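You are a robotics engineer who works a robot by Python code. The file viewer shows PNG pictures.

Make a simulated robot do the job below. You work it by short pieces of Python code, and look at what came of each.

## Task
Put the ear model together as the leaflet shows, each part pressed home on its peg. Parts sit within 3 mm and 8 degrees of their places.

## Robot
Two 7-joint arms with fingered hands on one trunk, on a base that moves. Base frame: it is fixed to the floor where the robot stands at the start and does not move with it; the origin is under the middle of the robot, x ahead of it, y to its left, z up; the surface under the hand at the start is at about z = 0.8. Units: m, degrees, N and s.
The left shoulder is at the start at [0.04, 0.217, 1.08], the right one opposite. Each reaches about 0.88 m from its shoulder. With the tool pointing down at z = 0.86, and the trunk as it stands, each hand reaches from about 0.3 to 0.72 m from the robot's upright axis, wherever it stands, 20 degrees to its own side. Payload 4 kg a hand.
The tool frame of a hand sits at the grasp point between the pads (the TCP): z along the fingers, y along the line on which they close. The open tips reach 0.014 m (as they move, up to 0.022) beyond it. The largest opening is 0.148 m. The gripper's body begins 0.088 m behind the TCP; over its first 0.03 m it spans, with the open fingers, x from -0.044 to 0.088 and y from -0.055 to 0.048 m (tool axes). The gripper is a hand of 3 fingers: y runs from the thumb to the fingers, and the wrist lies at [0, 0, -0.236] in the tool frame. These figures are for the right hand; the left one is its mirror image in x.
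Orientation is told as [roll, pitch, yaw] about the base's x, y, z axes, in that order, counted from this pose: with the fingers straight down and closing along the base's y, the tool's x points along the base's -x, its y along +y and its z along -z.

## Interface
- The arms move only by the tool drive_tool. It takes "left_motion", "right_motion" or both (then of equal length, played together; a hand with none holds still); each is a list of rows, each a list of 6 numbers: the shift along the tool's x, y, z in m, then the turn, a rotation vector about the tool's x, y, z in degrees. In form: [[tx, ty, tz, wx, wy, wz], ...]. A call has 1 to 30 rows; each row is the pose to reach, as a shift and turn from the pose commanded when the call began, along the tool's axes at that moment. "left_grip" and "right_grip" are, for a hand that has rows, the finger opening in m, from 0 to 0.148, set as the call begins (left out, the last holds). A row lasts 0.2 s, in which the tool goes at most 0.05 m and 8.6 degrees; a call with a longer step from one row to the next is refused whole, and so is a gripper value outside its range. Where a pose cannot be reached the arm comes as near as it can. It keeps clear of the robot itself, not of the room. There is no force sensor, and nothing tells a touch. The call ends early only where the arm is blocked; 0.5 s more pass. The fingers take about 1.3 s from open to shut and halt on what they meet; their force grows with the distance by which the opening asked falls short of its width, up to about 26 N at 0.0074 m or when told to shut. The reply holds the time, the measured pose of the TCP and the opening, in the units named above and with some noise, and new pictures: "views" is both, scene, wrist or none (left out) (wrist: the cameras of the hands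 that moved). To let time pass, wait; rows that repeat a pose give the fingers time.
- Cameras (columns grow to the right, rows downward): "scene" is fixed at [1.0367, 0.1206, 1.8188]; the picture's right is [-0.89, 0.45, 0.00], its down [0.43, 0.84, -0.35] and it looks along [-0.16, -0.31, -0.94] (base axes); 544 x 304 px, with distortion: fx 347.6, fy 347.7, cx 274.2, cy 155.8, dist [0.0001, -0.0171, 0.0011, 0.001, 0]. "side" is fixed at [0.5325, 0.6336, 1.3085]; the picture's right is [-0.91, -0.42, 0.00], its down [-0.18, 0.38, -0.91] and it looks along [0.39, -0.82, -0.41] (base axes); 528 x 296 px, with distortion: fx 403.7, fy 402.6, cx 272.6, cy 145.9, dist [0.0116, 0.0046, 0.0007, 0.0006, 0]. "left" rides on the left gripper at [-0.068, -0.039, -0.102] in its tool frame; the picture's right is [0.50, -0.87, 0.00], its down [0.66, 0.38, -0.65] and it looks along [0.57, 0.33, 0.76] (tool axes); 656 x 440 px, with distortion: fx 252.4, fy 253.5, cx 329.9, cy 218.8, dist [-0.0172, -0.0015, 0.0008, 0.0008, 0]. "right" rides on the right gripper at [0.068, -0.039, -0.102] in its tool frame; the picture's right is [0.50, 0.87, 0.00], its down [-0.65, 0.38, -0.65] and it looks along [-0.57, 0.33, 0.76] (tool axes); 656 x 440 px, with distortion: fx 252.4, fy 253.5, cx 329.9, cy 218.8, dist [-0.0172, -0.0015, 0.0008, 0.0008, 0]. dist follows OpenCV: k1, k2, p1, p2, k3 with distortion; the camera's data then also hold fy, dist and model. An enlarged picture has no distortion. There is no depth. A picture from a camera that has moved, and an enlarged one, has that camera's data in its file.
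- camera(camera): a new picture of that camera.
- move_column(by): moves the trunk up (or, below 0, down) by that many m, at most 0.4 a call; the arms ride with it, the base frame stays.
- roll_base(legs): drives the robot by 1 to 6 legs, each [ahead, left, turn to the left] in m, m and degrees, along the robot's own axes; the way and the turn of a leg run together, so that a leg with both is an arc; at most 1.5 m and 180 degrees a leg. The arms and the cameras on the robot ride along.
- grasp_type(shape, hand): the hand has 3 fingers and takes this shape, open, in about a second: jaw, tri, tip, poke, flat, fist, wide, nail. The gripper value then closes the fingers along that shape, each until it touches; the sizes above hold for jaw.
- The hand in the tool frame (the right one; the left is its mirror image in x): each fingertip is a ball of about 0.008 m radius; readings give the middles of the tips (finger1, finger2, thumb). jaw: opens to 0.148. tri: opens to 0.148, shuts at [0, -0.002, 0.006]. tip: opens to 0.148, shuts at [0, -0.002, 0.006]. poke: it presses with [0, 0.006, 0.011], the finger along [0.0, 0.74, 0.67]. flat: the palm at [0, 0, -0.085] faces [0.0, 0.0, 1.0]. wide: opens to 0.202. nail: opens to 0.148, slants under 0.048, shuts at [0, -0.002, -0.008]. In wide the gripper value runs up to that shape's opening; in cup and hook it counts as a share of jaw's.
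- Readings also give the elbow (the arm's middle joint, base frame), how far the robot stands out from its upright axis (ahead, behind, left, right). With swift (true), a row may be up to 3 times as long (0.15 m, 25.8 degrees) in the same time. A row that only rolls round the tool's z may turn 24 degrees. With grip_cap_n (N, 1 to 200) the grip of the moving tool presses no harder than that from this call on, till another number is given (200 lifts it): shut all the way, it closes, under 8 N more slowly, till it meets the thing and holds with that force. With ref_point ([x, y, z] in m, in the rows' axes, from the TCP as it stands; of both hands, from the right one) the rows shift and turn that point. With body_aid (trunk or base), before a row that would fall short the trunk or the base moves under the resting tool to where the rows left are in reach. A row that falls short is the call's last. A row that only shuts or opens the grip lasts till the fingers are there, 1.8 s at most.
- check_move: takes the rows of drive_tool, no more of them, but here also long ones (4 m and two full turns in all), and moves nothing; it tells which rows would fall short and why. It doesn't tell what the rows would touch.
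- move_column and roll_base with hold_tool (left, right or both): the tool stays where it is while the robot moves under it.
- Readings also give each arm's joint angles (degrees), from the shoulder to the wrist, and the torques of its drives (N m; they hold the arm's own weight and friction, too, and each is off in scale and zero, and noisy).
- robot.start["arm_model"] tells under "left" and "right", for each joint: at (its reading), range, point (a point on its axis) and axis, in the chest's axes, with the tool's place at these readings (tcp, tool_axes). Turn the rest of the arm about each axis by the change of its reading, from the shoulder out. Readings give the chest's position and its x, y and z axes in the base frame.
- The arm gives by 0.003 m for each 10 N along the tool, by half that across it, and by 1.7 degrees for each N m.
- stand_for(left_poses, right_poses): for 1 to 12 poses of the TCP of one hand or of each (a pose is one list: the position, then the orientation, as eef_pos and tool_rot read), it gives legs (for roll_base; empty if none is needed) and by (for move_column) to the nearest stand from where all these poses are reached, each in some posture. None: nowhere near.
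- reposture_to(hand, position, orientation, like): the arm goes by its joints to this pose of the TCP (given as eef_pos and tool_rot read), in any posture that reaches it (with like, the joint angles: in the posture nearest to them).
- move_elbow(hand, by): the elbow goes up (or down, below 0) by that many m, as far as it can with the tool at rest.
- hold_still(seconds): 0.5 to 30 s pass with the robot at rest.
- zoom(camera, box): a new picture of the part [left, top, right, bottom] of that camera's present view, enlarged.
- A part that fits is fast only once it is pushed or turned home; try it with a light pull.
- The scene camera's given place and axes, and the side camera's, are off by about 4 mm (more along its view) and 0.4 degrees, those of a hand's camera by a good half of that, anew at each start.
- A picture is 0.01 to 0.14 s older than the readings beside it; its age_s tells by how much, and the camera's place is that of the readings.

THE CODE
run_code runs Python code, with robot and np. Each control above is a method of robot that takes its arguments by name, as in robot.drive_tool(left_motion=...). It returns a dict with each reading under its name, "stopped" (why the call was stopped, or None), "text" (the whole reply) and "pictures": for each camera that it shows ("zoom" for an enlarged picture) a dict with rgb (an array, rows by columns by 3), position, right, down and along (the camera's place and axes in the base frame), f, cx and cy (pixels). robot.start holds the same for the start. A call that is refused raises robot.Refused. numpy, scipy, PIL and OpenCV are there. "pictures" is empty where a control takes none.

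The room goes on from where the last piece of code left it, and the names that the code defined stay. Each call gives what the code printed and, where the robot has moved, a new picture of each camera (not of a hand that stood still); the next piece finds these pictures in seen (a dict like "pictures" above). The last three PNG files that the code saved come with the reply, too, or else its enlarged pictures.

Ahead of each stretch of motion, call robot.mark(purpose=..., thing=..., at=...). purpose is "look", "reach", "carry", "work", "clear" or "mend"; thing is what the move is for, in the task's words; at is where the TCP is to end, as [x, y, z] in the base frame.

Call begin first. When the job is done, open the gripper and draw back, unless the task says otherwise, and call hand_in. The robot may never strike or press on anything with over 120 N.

Request:
begin()

```text
The code runs in /workdir/runs/start0.
t: 0.0
left_eef_pos: [0.4467, 0.1798, 0.9715]
left_tool_rot: [0.0, 0.1, 0.0]
left_gripper_width: 0.1478
left_shape: jaw
left_fingertips: [[-0.072, 0.0411, 0.0062], [0.0711, 0.0411, 0.0067], [-0.0001, -0.0825, 0.0068]]
left_joint angles: [105.5, 40.3, -86.6, 110.1, -116.3, 121.8, -60.6]
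left_joint torques: [16.51, -0.64, 4.75, 1.82, -0.12, 0.21, -0.02]
left_elbow: [0.3242, 0.4307, 1.161]
right_eef_pos: [0.4707, -0.2259, 1.0703]
right_tool_rot: [0.1, 0.1, 0.0]
right_gripper_width: 0.1481
right_shape: jaw
right_fingertips: [[0.0713, 0.0405, 0.0061], [-0.0709, 0.0405, 0.0065], [0.0001, -0.0823, 0.0062]]
right_joint angles: [118.2, 41.0, -89.8, 95.1, -116.8, 134.7, 97.4]
right_joint torques: [13.3, -4.07, 5.98, -2.32, 0.05, -0.07, 0.03]
right_elbow: [0.302, -0.4344, 1.222]
trunk travel left (down, up): [-0.25, 0.256]
robot x, y, heading: [-0.0008, -0.0028, 0.2]
stands out: [0.553, 0.276, 0.494, 0.501]
chest position: [0.0047, -0.0007, 1.0793]
chest axes: [[1.0, 0.0, -0.0045], [0.0, 1.0, 0.0001], [0.0045, -0.0001, 1.0]]
at 0 s; pictures: scene, right, left, side
```

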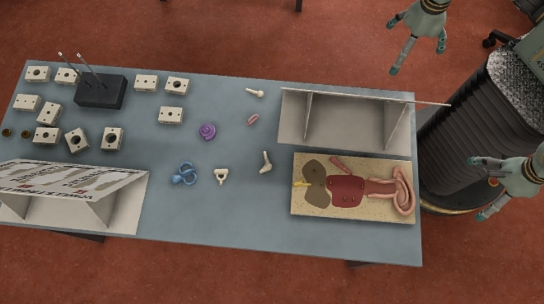

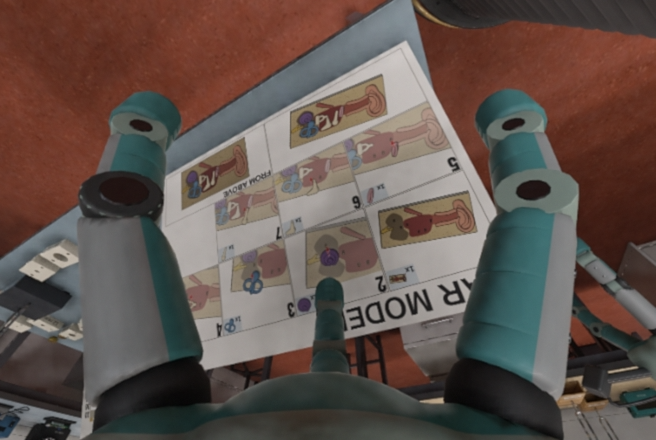

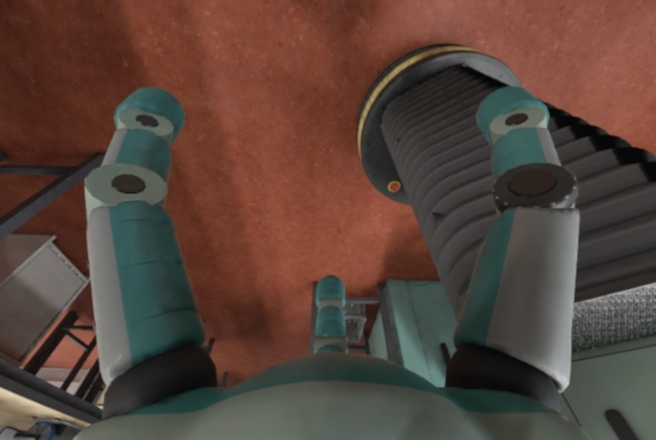

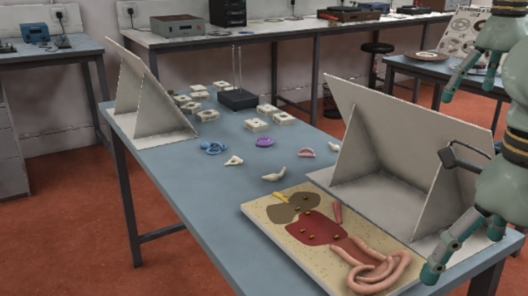

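```python
import numpy as np
from PIL import Image
S=robot.start
print(S.keys())
for k,v in S['pictures'].items():
    print(k,{kk:(vv if kk!='rgb' else vv.shape) for kk,vv in v.items()})
r=robot.zoom(camera='right',box=[160,20,500,380])
print(r['text'])
print({kk:(vv if kk!='rgb' else vv.shape) for kk,vv in r['pictures']['zoom'].items()})
im=Image.fromarray(r['pictures']['zoom']['rgb']).rotate(180)
im.save('leaf.png')
print(S['arm_model'])
```

```text
dict_keys(['stopped', 'text', 't', 'left_eef_pos', 'left_tool_rot', 'left_gripper_width', 'left_shape', 'left_fingertips', 'left_joint angles', 'left_joint torques', 'left_elbow', 'right_eef_pos', 'right_tool_rot', 'right_gripper_width', 'right_shape', 'right_fingertips', 'right_joint angles', 'right_joint torques', 'right_elbow', 'trunk travel left (down, up)', 'robot x, y, heading', 'stands out', 'chest position', 'chest axes', 'pictures', 'arm_model'])
scene {'position': array([1.0367, 0.1206, 1.8188]), 'right': array([-0.891 ,  0.4541,  0.    ]), 'down': array([ 0.4261,  0.8359, -0.3459]), 'along': array([-0.1571, -0.3082, -0.9383]), 'f': 347.6, 'cx': 274.2, 'cy': 155.8, 'fy': 347.7, 'dist': array([ 0.0001, -0.0171,  0.0011,  0.001 ,  0.    ]), 'model': 'radial', 'age_s': 0.082, 'rgb': (304, 544, 3)}
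right {'position': array([ 0.4018, -0.2649,  1.1724]), 'right': array([-5.001e-01,  8.660e-01,  3.000e-04]), 'down': array([0.6551, 0.3781, 0.6542]), 'along': array([ 0.5664,  0.3272, -0.7564]), 'f': 252.4, 'cx': 329.9, 'cy': 218.8, 'fy': 253.5, 'dist': array([-0.0172, -0.0015,  0.0008,  0.0008,  0.    ]), 'model': 'radial', 'age_s': 0.031, 'rgb': (440, 656, 3)}
left {'position': array([0.5158, 0.1395, 1.0737]), 'right': array([-0.4999, -0.8661, -0.0009]), 'down': array([-0.6553,  0.3775,  0.6542]), 'along': array([-0.5663,  0.3276, -0.7564]), 'f': 252.4, 'cx': 329.9, 'cy': 218.8, 'fy': 253.5, 'dist': array([-0.0172, -0.0015,  0.0008,  0.0008,  0.    ]), 'model': 'radial', 'age_s': 0.017, 'rgb': (440, 656, 3)}
side {'position': array([0.5325, 0.6336, 1.3085]), 'right': array([-0.9056, -0.4242,  0.    ]), 'down': array([-0.176 ,  0.3757, -0.9099]), 'along': array([ 0.3859, -0.8239, -0.4149]), 'f': 403.7, 'cx': 272.6, 'cy': 145.9, 'fy': 402.6, 'dist': array([0.0116, 0.0046, 0.0007, 0.0006, 0.    ]), 'model': 'radial', 'age_s': 0.05, 'rgb': (296, 528, 3)}
1.21 times; it has an f, cx and cy of its own
{'position': array([ 0.4018, -0.2649,  1.1724]), 'right': array([-5.001e-01,  8.660e-01,  3.000e-04]), 'down': array([0.6551, 0.3781, 0.6542]), 'along': array([ 0.5664,  0.3272, -0.7564]), 'f': 306.1, 'cx': 328.3, 'cy': 246.0, 'age_s': 0.031, 'rgb': (444, 656, 3)}
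{'left': {'at': [105.48, 40.3, -86.59, 110.1, -116.28, 121.77, -60.63], 'range': [[-66.0, 170.0], [-23.0, 147.0], [-147.0, 147.0], [2.0, 144.0], [-164.0, 164.0], [-164.0, 164.0], [-172.0, 172.0]], 'point': [[0.0352, 0.1465, 0.001], [0.0352, 0.2167, 0.001], [0.1156, 0.2876, 0.0236], [0.3214, 0.4301, 0.0835], [0.3765, 0.3572, 0.1048], [0.4363, 0.1801, 0.1326], [0.4367, 0.1801, 0.0776]], 'axis': [[0.0, -1.0, 0.0001], [-0.2713, 0.0001, 0.9625], [-0.734, -0.6469, -0.2068], [0.3078, -0.0454, -0.9504], [-0.3163, 0.9372, -0.1472], [0.4205, 0.7547, 0.5035], [-0.008, 0.0001, 1.0]], 'slides': [False, False, False, False, False, False, False], 'tcp': [0.4382, 0.1801, -0.1031], 'tool_axes': [[-1.0, -0.0001, -0.008], [-0.0001, 1.0, -0.0001], [0.008, -0.0001, -1.0]]}, 'right': {'at': [118.23, 40.98, -89.84, 95.13, -116.77, 134.71, 97.37], 'range': [[-66.0, 170.0], [-23.0, 147.0], [-147.0, 147.0], [2.0, 144.0], [-164.0, 164.0], [-164.0, 164.0], [-172.0, 172.0]], 'point': [[0.0352, -0.1463, 0.001], [0.0352, -0.2164, 0.001], [0.1079, -0.2883, 0.0405], [0.2948, -0.4332, 0.142], [0.3618, -0.3788, 0.1787], [0.4588, -0.2256, 0.2319], [0.4593, -0.2256, 0.1769]], 'axis': [[0.0, -1.0, 0.0001], [0.477, -0.0001, -0.8789], [0.6636, -0.6557, 0.3602], [-0.4786, -0.0019, 0.8781], [0.5134, 0.8106, 0.2816], [-0.1073, 0.859, -0.5007], [0.0078, 0.0004, -1.0]], 'slides': [False, False, False, False, False, False, False], 'tcp': [0.4607, -0.2256, -0.0038], 'tool_axes': [[-1.0, -0.0001, -0.0078], [-0.0001, 1.0, 0.0004], [0.0078, 0.0004, -1.0]]}}
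at 0 s; pictures: leaf.png
```

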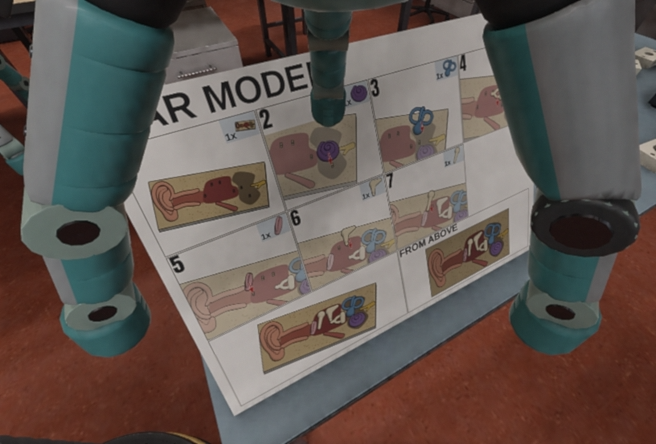

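```python
def Z(cam,box,name=None,rot=0,up=1):
    r=robot.zoom(camera=cam,box=[int(b) for b in box])
    p=r['pictures']['zoom']
    im=Image.fromarray(p['rgb'])
    if rot: im=im.rotate(rot)
    if up!=1: im=im.resize((int(im.width*up),int(im.height*up)),Image.LANCZOS)
    if name: im.save(name)
    return p
a=Z('right',[370,180,490,300],'l1.png',180,1.5)
b=Z('right',[290,200,400,310],'l2.png',180,1.5)
c=Z('right',[215,220,325,330],'l3.png',180,1.5)
```

```text
at 0 s; pictures: l1.png, l2.png, l3.png
```

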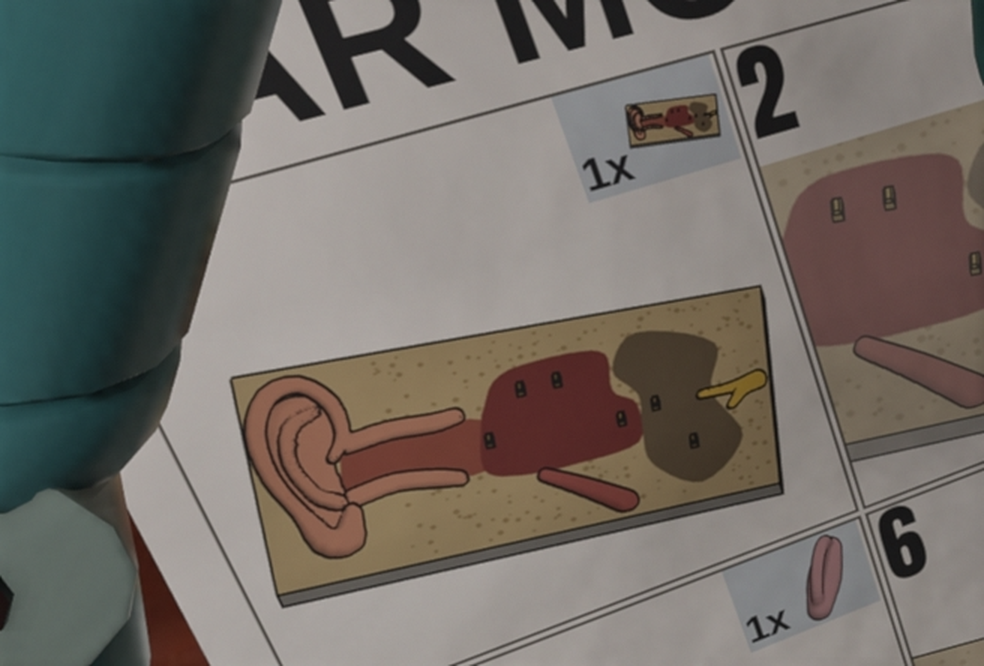

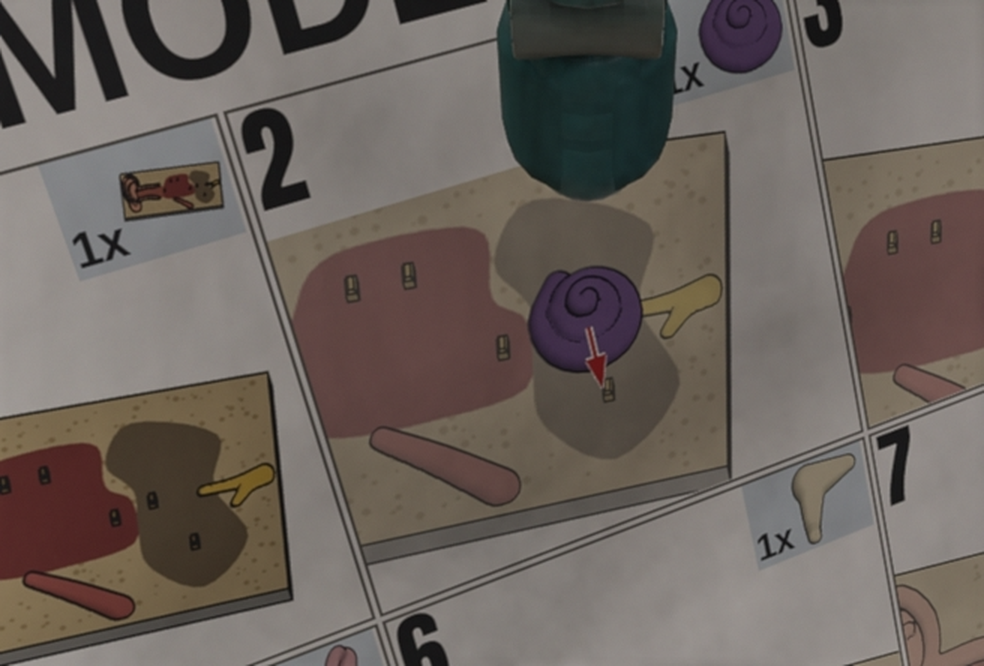

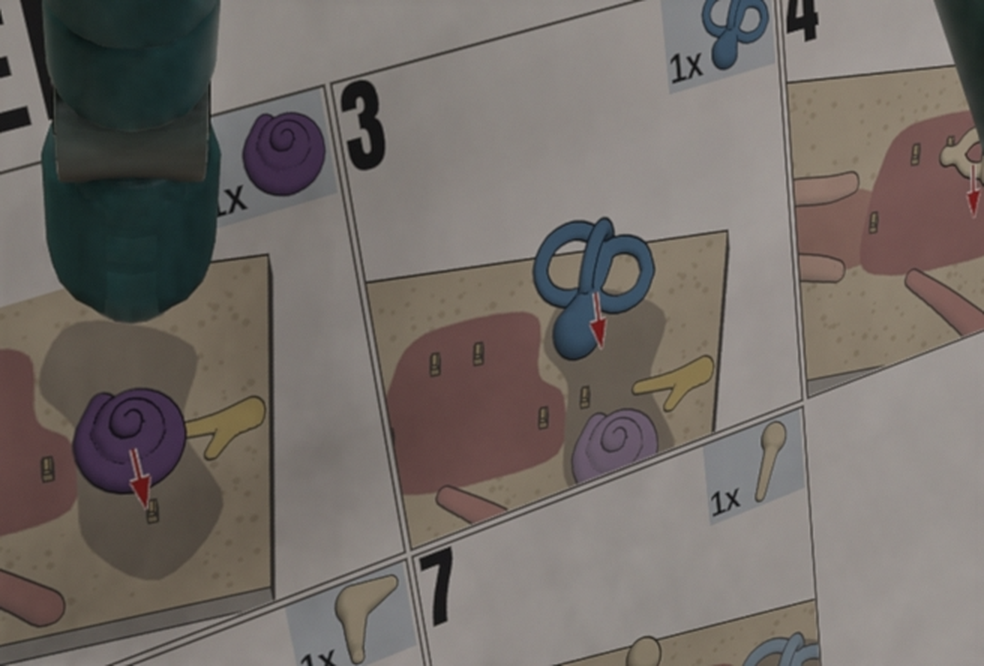

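```python
a=Z('right',[160,240,260,340],'l4.png',180,1.5)
b=Z('right',[340,90,470,210],'l5.png',180,1.5)
c=Z('right',[265,140,375,240],'l6.png',180,1.5)
```

```text
at 0 s; pictures: l4.png, l5.png, l6.png
```

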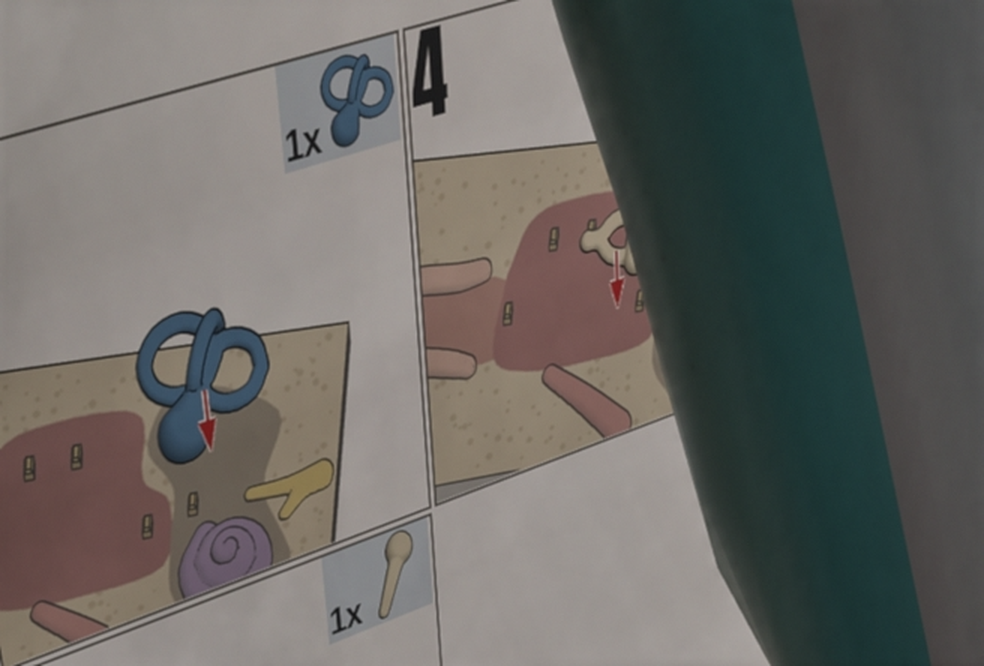

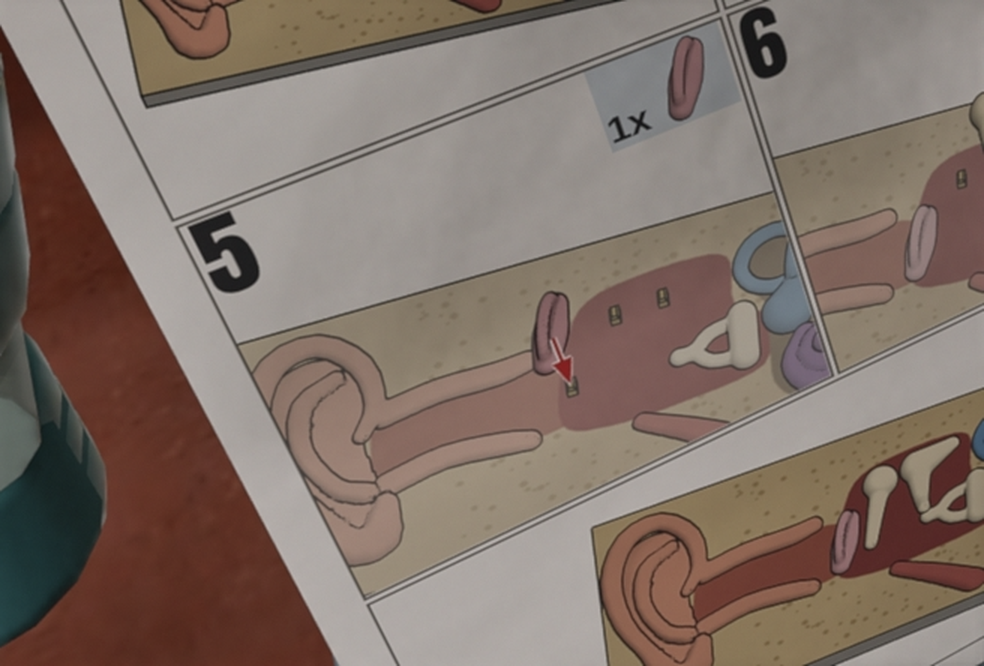

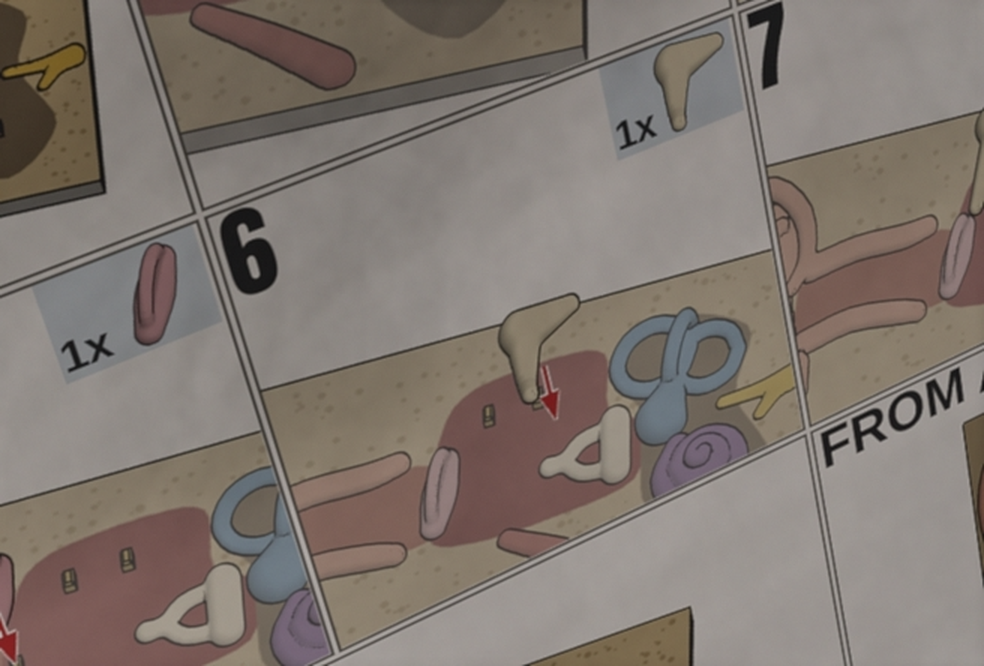

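```python
a=Z('right',[200,165,300,265],'l7.png',180,1.5)
b=Z('right',[280,65,400,155],'l8.png',180,1.5)
c=Z('right',[170,130,270,220],'l9.png',180,1.5)
```

```text
at 0 s; pictures: l7.png, l8.png, l9.png
```

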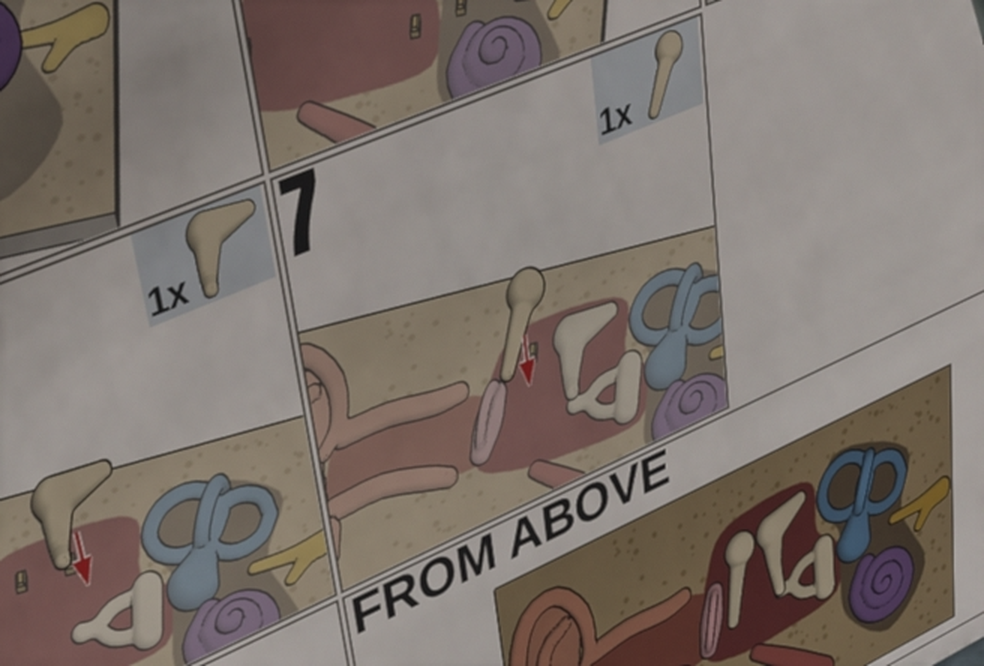

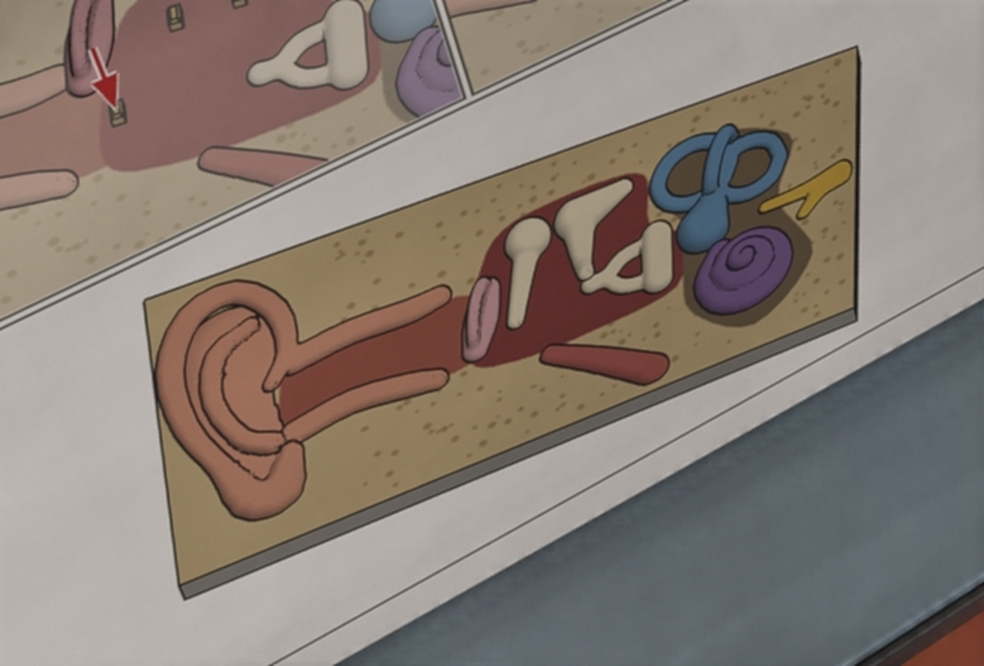

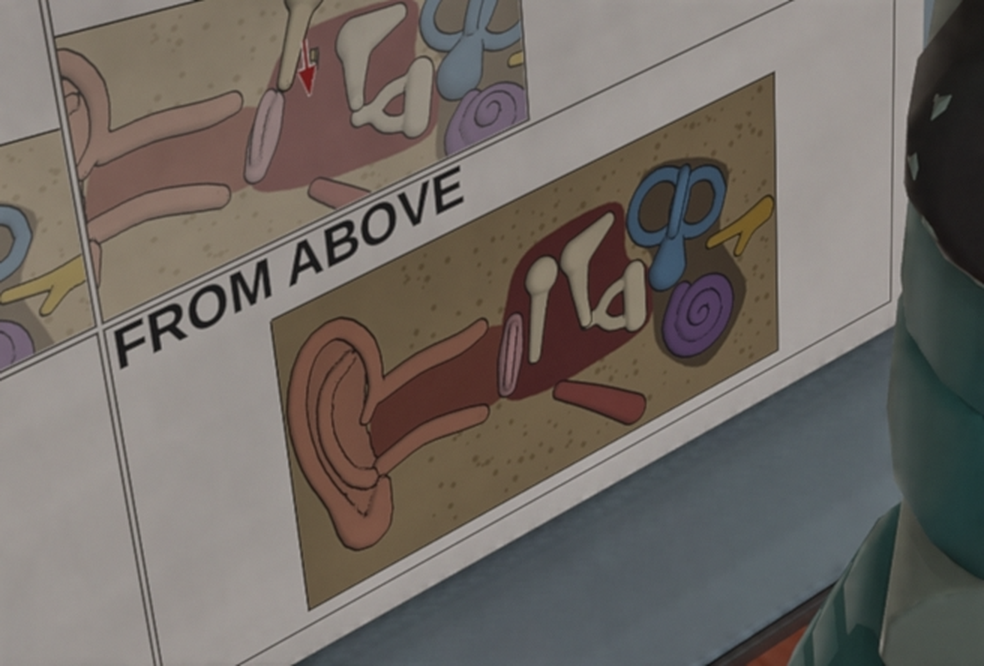

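```python
a=Z('scene',[280,140,430,235],'s1.png',0,1.8)
b=Z('scene',[160,75,290,200],'s2.png',0,1.8)
c=Z('side',[230,170,430,296],'s3.png',0,1.8)
```

```text
at 0 s; pictures: s1.png, s2.png, s3.png
```

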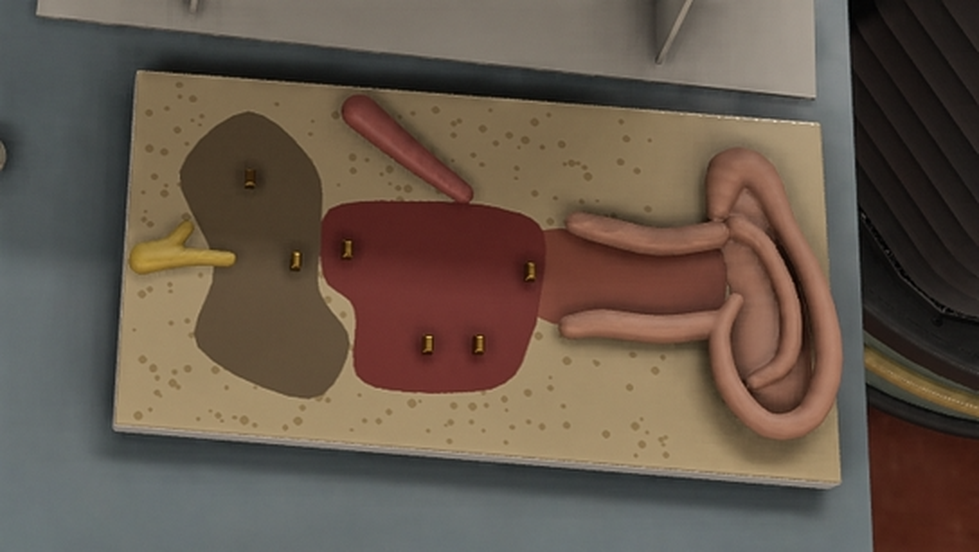

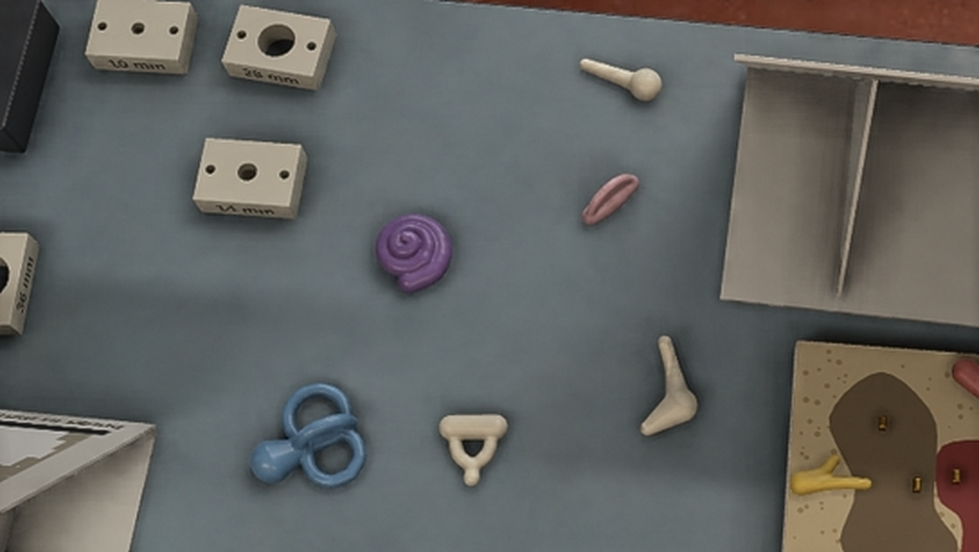

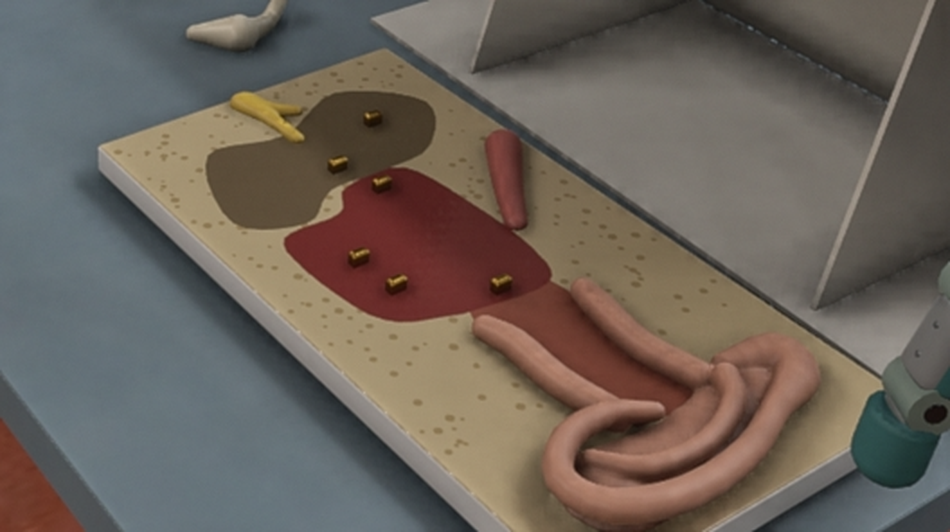

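```python
a=Z('side',[190,120,350,200],'s4.png',0,2)
b=Z('scene',[0,0,544,304],'s5.png',0,2)
c=Z('side',[0,0,528,296],'s6.png',0,2)
```

```text
at 0 s; pictures: s4.png, s5.png, s6.png
```

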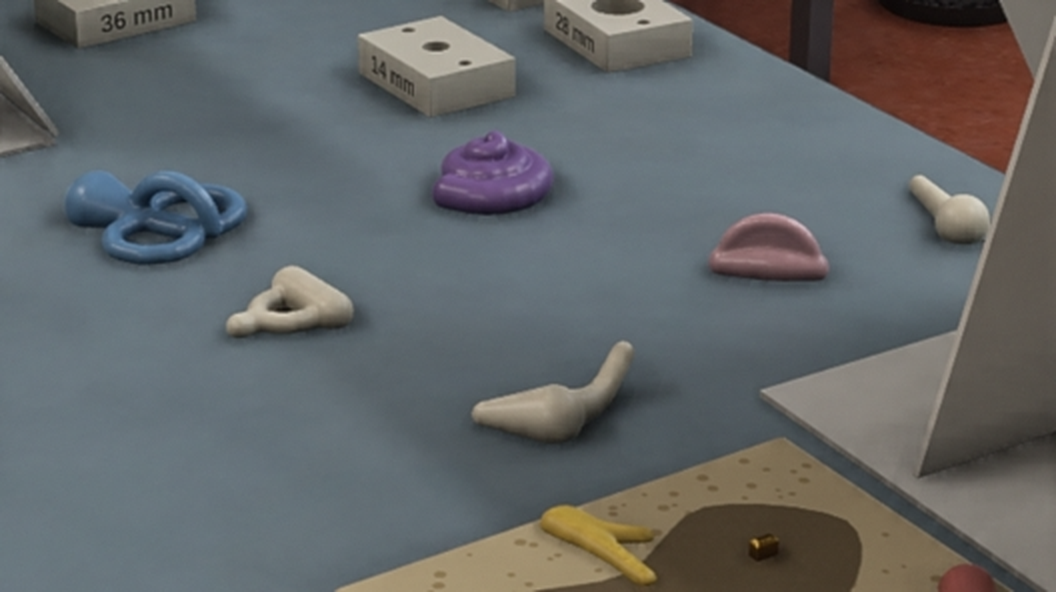

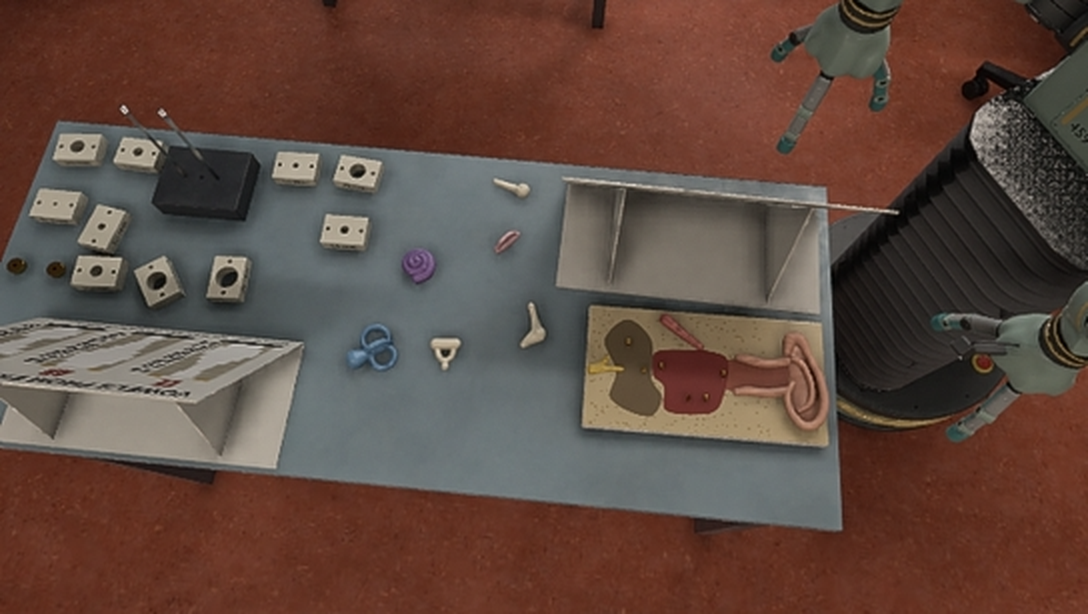

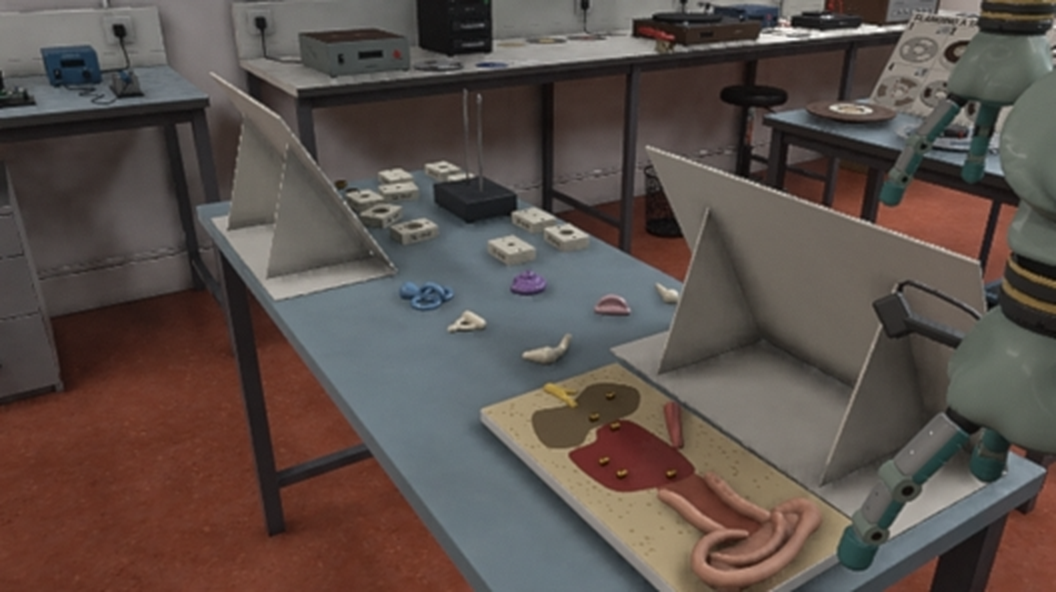

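```python
import cv2
from scipy.spatial.transform import Rotation as Rot
from scipy.optimize import least_squares
np.set_printoptions(precision=4,suppress=True,linewidth=150)
def ray(p,uv):
    u,v=uv
    fy=p.get('fy',p['f'])
    if 'dist' in p and p['dist'] is not None:
        K=np.array([[p['f'],0,p['cx']],[0,fy,p['cy']],[0,0,1.]])
        x,y=cv2.undistortPoints(np.array([[[u,v]]],float),K,np.array(p['dist'],float))[0,0]
    else:
        x=(u-p['cx'])/p['f']; y=(v-p['cy'])/fy
    d=np.array(p['along'])+x*np.array(p['right'])+y*np.array(p['down'])
    return np.array(p['position'],float),d/np.linalg.norm(d)
def onz(p,uv,z):
    o,d=ray(p,uv); return o+d*(z-o[2])/d[2]
def proj(p,X):
    X=np.atleast_2d(X)-np.array(p['position'])
    x=X@p['right']/(X@p['along']); y=X@p['down']/(X@p['along'])
    fy=p.get('fy',p['f'])
    if 'dist' in p and p['dist'] is not None:
        k1,k2,p1,p2,k3=p['dist']; r2=x*x+y*y; s=1+k1*r2+k2*r2**2+k3*r2**3
        x,y=x*s+2*p1*x*y+p2*(r2+2*x*x), y*s+p1*(r2+2*y*y)+2*p2*x*y
    return np.stack([p['f']*x+p['cx'],fy*y+p['cy']],1)
def tri(*rays):
    A=np.zeros((3,3));b=np.zeros(3)
    for o,d in rays:
        M=np.eye(3)-np.outer(d,d);A+=M;b+=M@o
    X=np.linalg.solve(A,b)
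    return X,[float(np.linalg.norm(np.cross(X-o,d))) for o,d in rays]
sb=Z('scene',[280,140,430,235]); sp=Z('scene',[160,75,290,200]); db=Z('side',[230,170,430,296]); dp=Z('side',[190,120,350,200]); sa=Z('scene',[0,0,544,304]); da=Z('side',[0,0,528,296])
def U(uv,s): return ((uv[0]+.5)/s-.5,(uv[1]+.5)/s-.5)
pairs={'cochlea':((250,177),(373,115)),'canal':((295,259),(337,161)),'stapes':((347,247),(381,181)),'incus':((428,343),(358,254)),'mall':((479,343),(397,281)),'drum':((530,270),(501,281)),'c1':((137,71),(386,49)),'c2':((113,425),(98,148))}
for k,(a,b) in pairs.items():
    print(k,*tri(ray(sb,U(a,1.8)),ray(db,U(b,1.8))))
print('stand corner',*tri(ray(sp,U((721,298),1.8)),ray(dp,U((761,392),2))))
print('stand top L',*tri(ray(sa,U((563,179),2)),ray(da,U((646,147),2))))
print('stand top R',*tri(ray(sa,U((897,212),2)),ray(da,U((980,262),2))))
print('table corner',*tri(ray(sa,U((826,188),2)),ray(da,U((1044,470),2))))
print('coch top',*tri(ray(sp,U((405,238),1.8)),ray(dp,U((492,136),2))))
print('stapes head',*tri(ray(sp,U((472,478),1.8)),ray(dp,U((239,324),2))))
print('incus tip',*tri(ray(sp,U((665,341),1.8)),ray(dp,U((624,349),2))))
print('incus short',*tri(ray(sp,U((647,430),1.8)),ray(dp,U((481,412),2))))
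print('mall head',*tri(ray(sp,U((646,84),1.8)),ray(dp,U((964,217),2))))
print('mall tip',*tri(ray(sp,U((585,64),1.8)),ray(dp,U((918,183),2))))
print('vest',*tri(ray(sp,U((273,461),1.8)),ray(dp,U((95,199),2))))
for uv in [(826,188),(842,529),(57,122),(0,448),(303,342),(276,467),(557,288),(819,314)]:
    print(uv,onz(sa,U(uv,2),0.8))
```

```text
cochlea [ 0.7914 -0.1067  0.828 ] [0.005688914885197712, 0.005688914885197818]
canal [ 0.7923 -0.0583  0.8275] [0.005838996632575592, 0.00583899663257549]
stapes [ 0.7658 -0.0518  0.827 ] [0.0060362333902241406, 0.006036233390223852]
incus [0.7545 0.0093 0.8266] [0.00580939036191146, 0.005809390361911453]
mall [0.7314 0.0206 0.8261] [0.005416545033915259, 0.005416545033915289]
drum [ 0.6885 -0.0002  0.8257] [0.0052687188336251935, 0.005268718833625117]
c1 [ 0.8138 -0.1864  0.8218] [0.005351683620962168, 0.00535168362096245]
c2 [ 0.9131 -0.0259  0.821 ] [0.006241005502537243, 0.0062410055025372444]
stand corner [ 0.8435 -0.2445  0.8062] [0.006311867372658422, 0.006311867372658793]
stand top L [ 0.8204 -0.2747  1.0699] [0.004893230745401478, 0.004893230745401598]
stand top R [ 0.47   -0.0503  1.0656] [0.0016286120378688194, 0.0016286120378689217]
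table corner [ 0.3521 -0.2014  0.8001] [0.004549129196460739, 0.004549129196460725]
coch top [ 1.0259 -0.3763  0.8322] [0.006565797772691732, 0.006565797772691607]
stapes head [ 1.0555 -0.2014  0.8099] [0.007023942721680727, 0.007023942721680521]
incus tip [ 0.8956 -0.2279  0.8215] [0.006129337771895385, 0.00612933777189538]
incus short [ 0.9341 -0.1791  0.8085] [0.006471877388231675, 0.006471877388231898]
mall head [ 0.8156 -0.4209  0.814 ] [0.005666187413260644, 0.005666187413260682]
mall tip [ 0.8483 -0.4594  0.809 ] [0.006324052583332298, 0.006324052583332215]
vest [ 1.1714 -0.2713  0.8154] [0.007811026129027847, 0.007811026129027829]
(826, 188) [ 0.3467 -0.2032  0.8   ]
(842, 529) [0.6458 0.2644 0.8   ]
(57, 122) [ 1.4781 -0.929   0.8   ]
(0, 448) [ 1.6859 -0.3937  0.8   ]
(303, 342) [ 1.2312 -0.3463  0.8   ]
(276, 467) [ 1.3322 -0.1825  0.8   ]
(557, 288) [ 0.8371 -0.2474  0.8   ]
(819, 314) [ 0.4882 -0.0197  0.8   ]
at 0 s; pictures: 021_zoom.png, 022_zoom.png, 023_zoom.png
```

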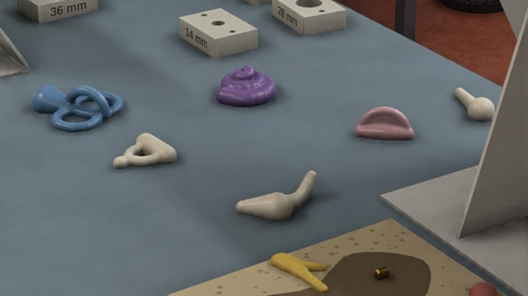

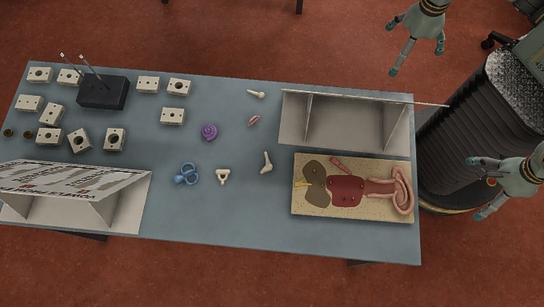

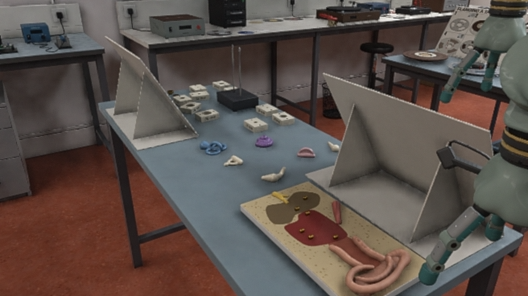

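```python
import pickle
def ortho(p,origin,ex,ey,W,H,res,interp=cv2.INTER_CUBIC,img=None):
    # picture of plane: pixel (i,j)-> origin+ex*i*res+ey*j*res
    ii,jj=np.meshgrid(np.arange(W),np.arange(H))
    X=np.array(origin)+ii.reshape(-1,1)*res*np.array(ex)+jj.reshape(-1,1)*res*np.array(ey)
    uv=proj(p,X); dep=(X-p['position'])@p['along']
    xx=(X-p['position'])@p['right']/dep; yy=(X-p['position'])@p['down']/dep
    uv[(dep<0.01)|(xx*xx+yy*yy>3.2)]=-100
    return cv2.remap(p['rgb'] if img is None else img,uv[:,0].reshape(H,W).astype('f4'),uv[:,1].reshape(H,W).astype('f4'),interp)
P0=S['pictures']
T0=np.array([0.3467,-0.2032,0]); th=np.radians(-32.7); eu=np.array([np.cos(th),np.sin(th),0]); ev=np.array([-np.sin(th),np.cos(th),0]); ez=np.array([0,0,1.])
def TW(u,v,z=0): return T0+u*eu+v*ev+z*ez
def WT(X): X=np.array(X); return np.array([(X-T0)@eu,(X-T0)@ev,X[2]])
ims=[]
for k in ['left','scene','side','right']:
    im=ortho(P0[k],[-1.2,2.4,0],[1,0,0],[0,-1,0],700,700,0.006).copy()
    f=lambda X:(int((X[0]+1.2)/0.006),int((2.4-X[1])/0.006))
    cv2.polylines(im,[np.array([f(TW(*q)) for q in [(0,0),(1.34,0),(1.34,.555),(0,.555)]])],True,(0,255,0),1)
    for c in [(0,0,0),TW(.47,.78),TW(-.4,.9)]: cv2.circle(im,f(c),int(.28/.006),(255,255,0),1)
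    ims.append(im)
Image.fromarray(np.vstack([np.hstack(ims[:2]),np.hstack(ims[2:])])).save('floor.png')
a=Z('left',[0,100,300,440],'lf.png',180,1.5)
a=Z('left',[330,20,656,440],'lf2.png',180,1.5)
```

```text
at 0 s; pictures: floor.png, lf.png, lf2.png
```

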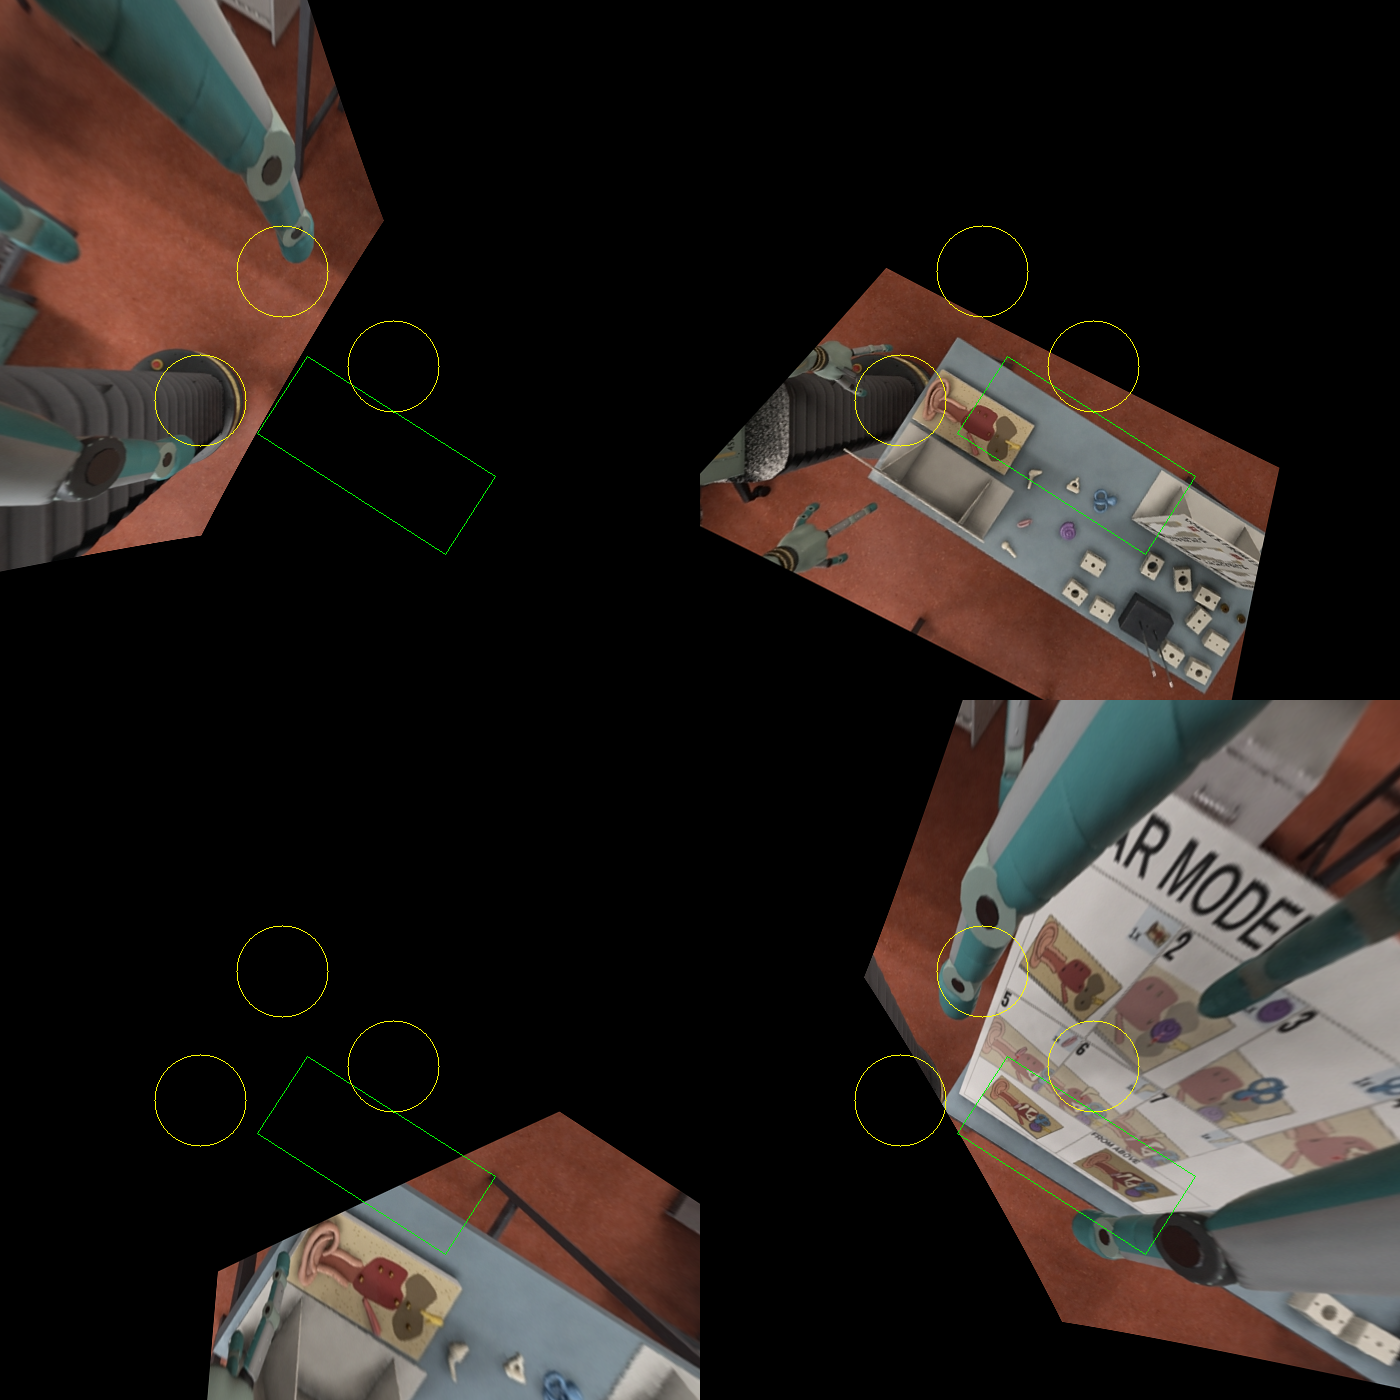

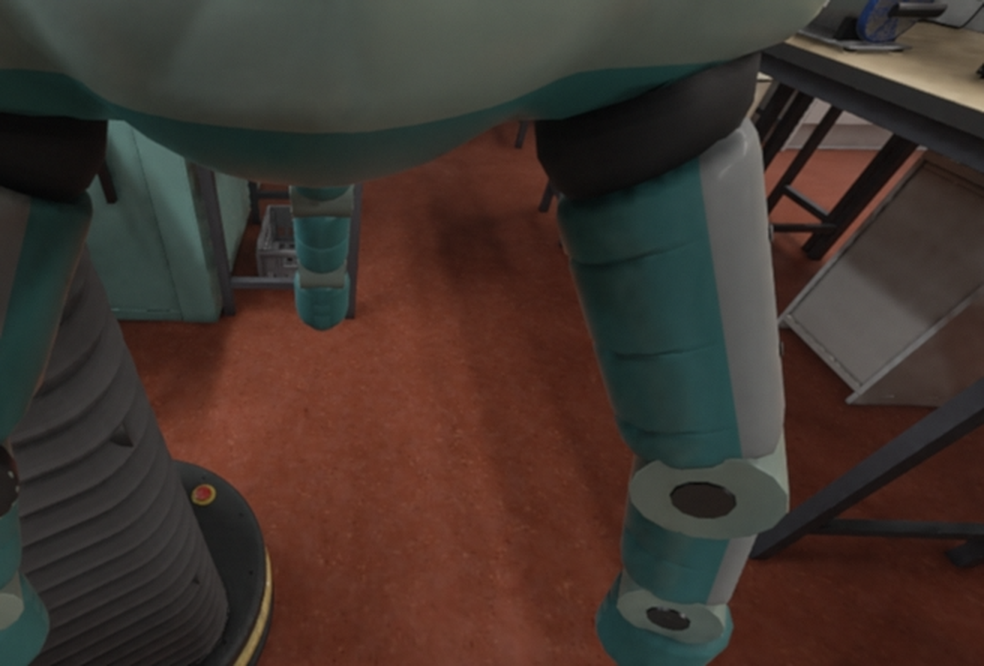

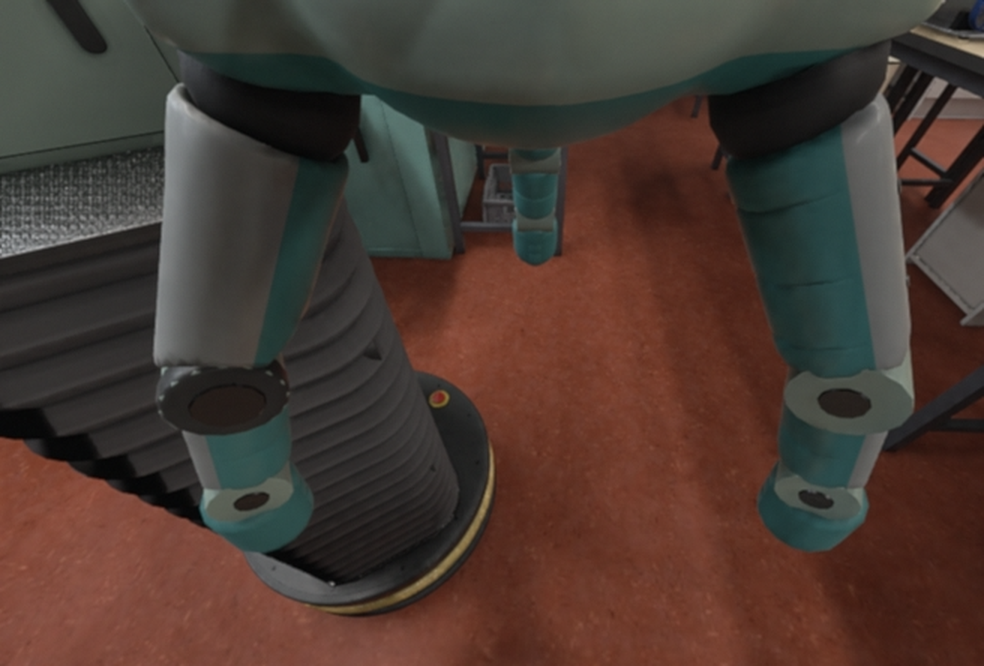

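```python
import time
def ZA(cam,box,n=3):
    ps=[robot.zoom(camera=cam,box=[int(round(b)) for b in box])['pictures']['zoom'] for i in range(n)]
    p=dict(ps[0]); p['rgb']=np.clip(np.mean([q['rgb'].astype('f4') for q in ps],0)+.5,0,255).astype('u1')
    p['all']=[{k:q[k] for k in ('position','right','down','along','f','cx','cy')} for q in ps]
    return p
t0=time.time()
LB={'above':(165,132,273,204),'final':(282,72,390,144),'s1':(372,185,480,257),'s2':(295,215,403,287),'s3':(215,238,323,310),'s4':(150,255,258,327),'s5':(345,115,453,187),'s6':(265,155,373,227),'s7':(195,180,303,252)}
LP={k:ZA('right',b,4) for k,b in LB.items()}
print(time.time()-t0)
for k,p in LP.items(): print(k,p['f'],p['cx'],p['cy'],p['rgb'].shape,[q['position'] for q in p['all']][:2])
pickle.dump(LP,open('LP.pkl','wb'))
for k in ['above','final','s2']:
    Image.fromarray(np.clip(LP[k]['rgb'][::-1,::-1]*1.5,0,255).astype('u1')).resize((1312,2*LP[k]['rgb'].shape[0]),Image.LANCZOS).save(k+'.png')
```

```text
19.405391931533813
above 1506.2 996.1 526.9 (444, 656, 3) [array([ 0.4018, -0.2649,  1.1724]), array([ 0.4018, -0.2649,  1.1724])]
final 1520.7 291.4 890.6 (444, 656, 3) [array([ 0.4018, -0.2649,  1.1724]), array([ 0.4018, -0.2649,  1.1724])]
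s1 1522.0 -254.0 208.9 (444, 656, 3) [array([ 0.4018, -0.2649,  1.1724]), array([ 0.4018, -0.2649,  1.1724])]
s2 1530.5 211.9 27.2 (444, 656, 3) [array([ 0.4018, -0.2649,  1.1724]), array([ 0.4018, -0.2649,  1.1724])]
s3 1522.0 697.5 -111.0 (444, 656, 3) [array([ 0.4018, -0.2649,  1.1724]), array([ 0.4018, -0.2649,  1.1724])]
s4 1500.3 1084.4 -209.6 (444, 656, 3) [array([ 0.4018, -0.2649,  1.1724]), array([ 0.4018, -0.2649,  1.1724])]
s5 1522.0 -91.0 631.2 (444, 656, 3) [array([ 0.4018, -0.2649,  1.1724]), array([ 0.4018, -0.2649,  1.1724])]
s6 1529.3 394.5 390.0 (444, 656, 3) [array([ 0.4018, -0.2649,  1.1724]), array([ 0.4018, -0.2649,  1.1724])]
s7 1520.7 818.2 239.1 (444, 656, 3) [array([ 0.4018, -0.2649,  1.1724]), array([ 0.4018, -0.2649,  1.1724])]
at 0 s; pictures: above.png, final.png, s2.png
```

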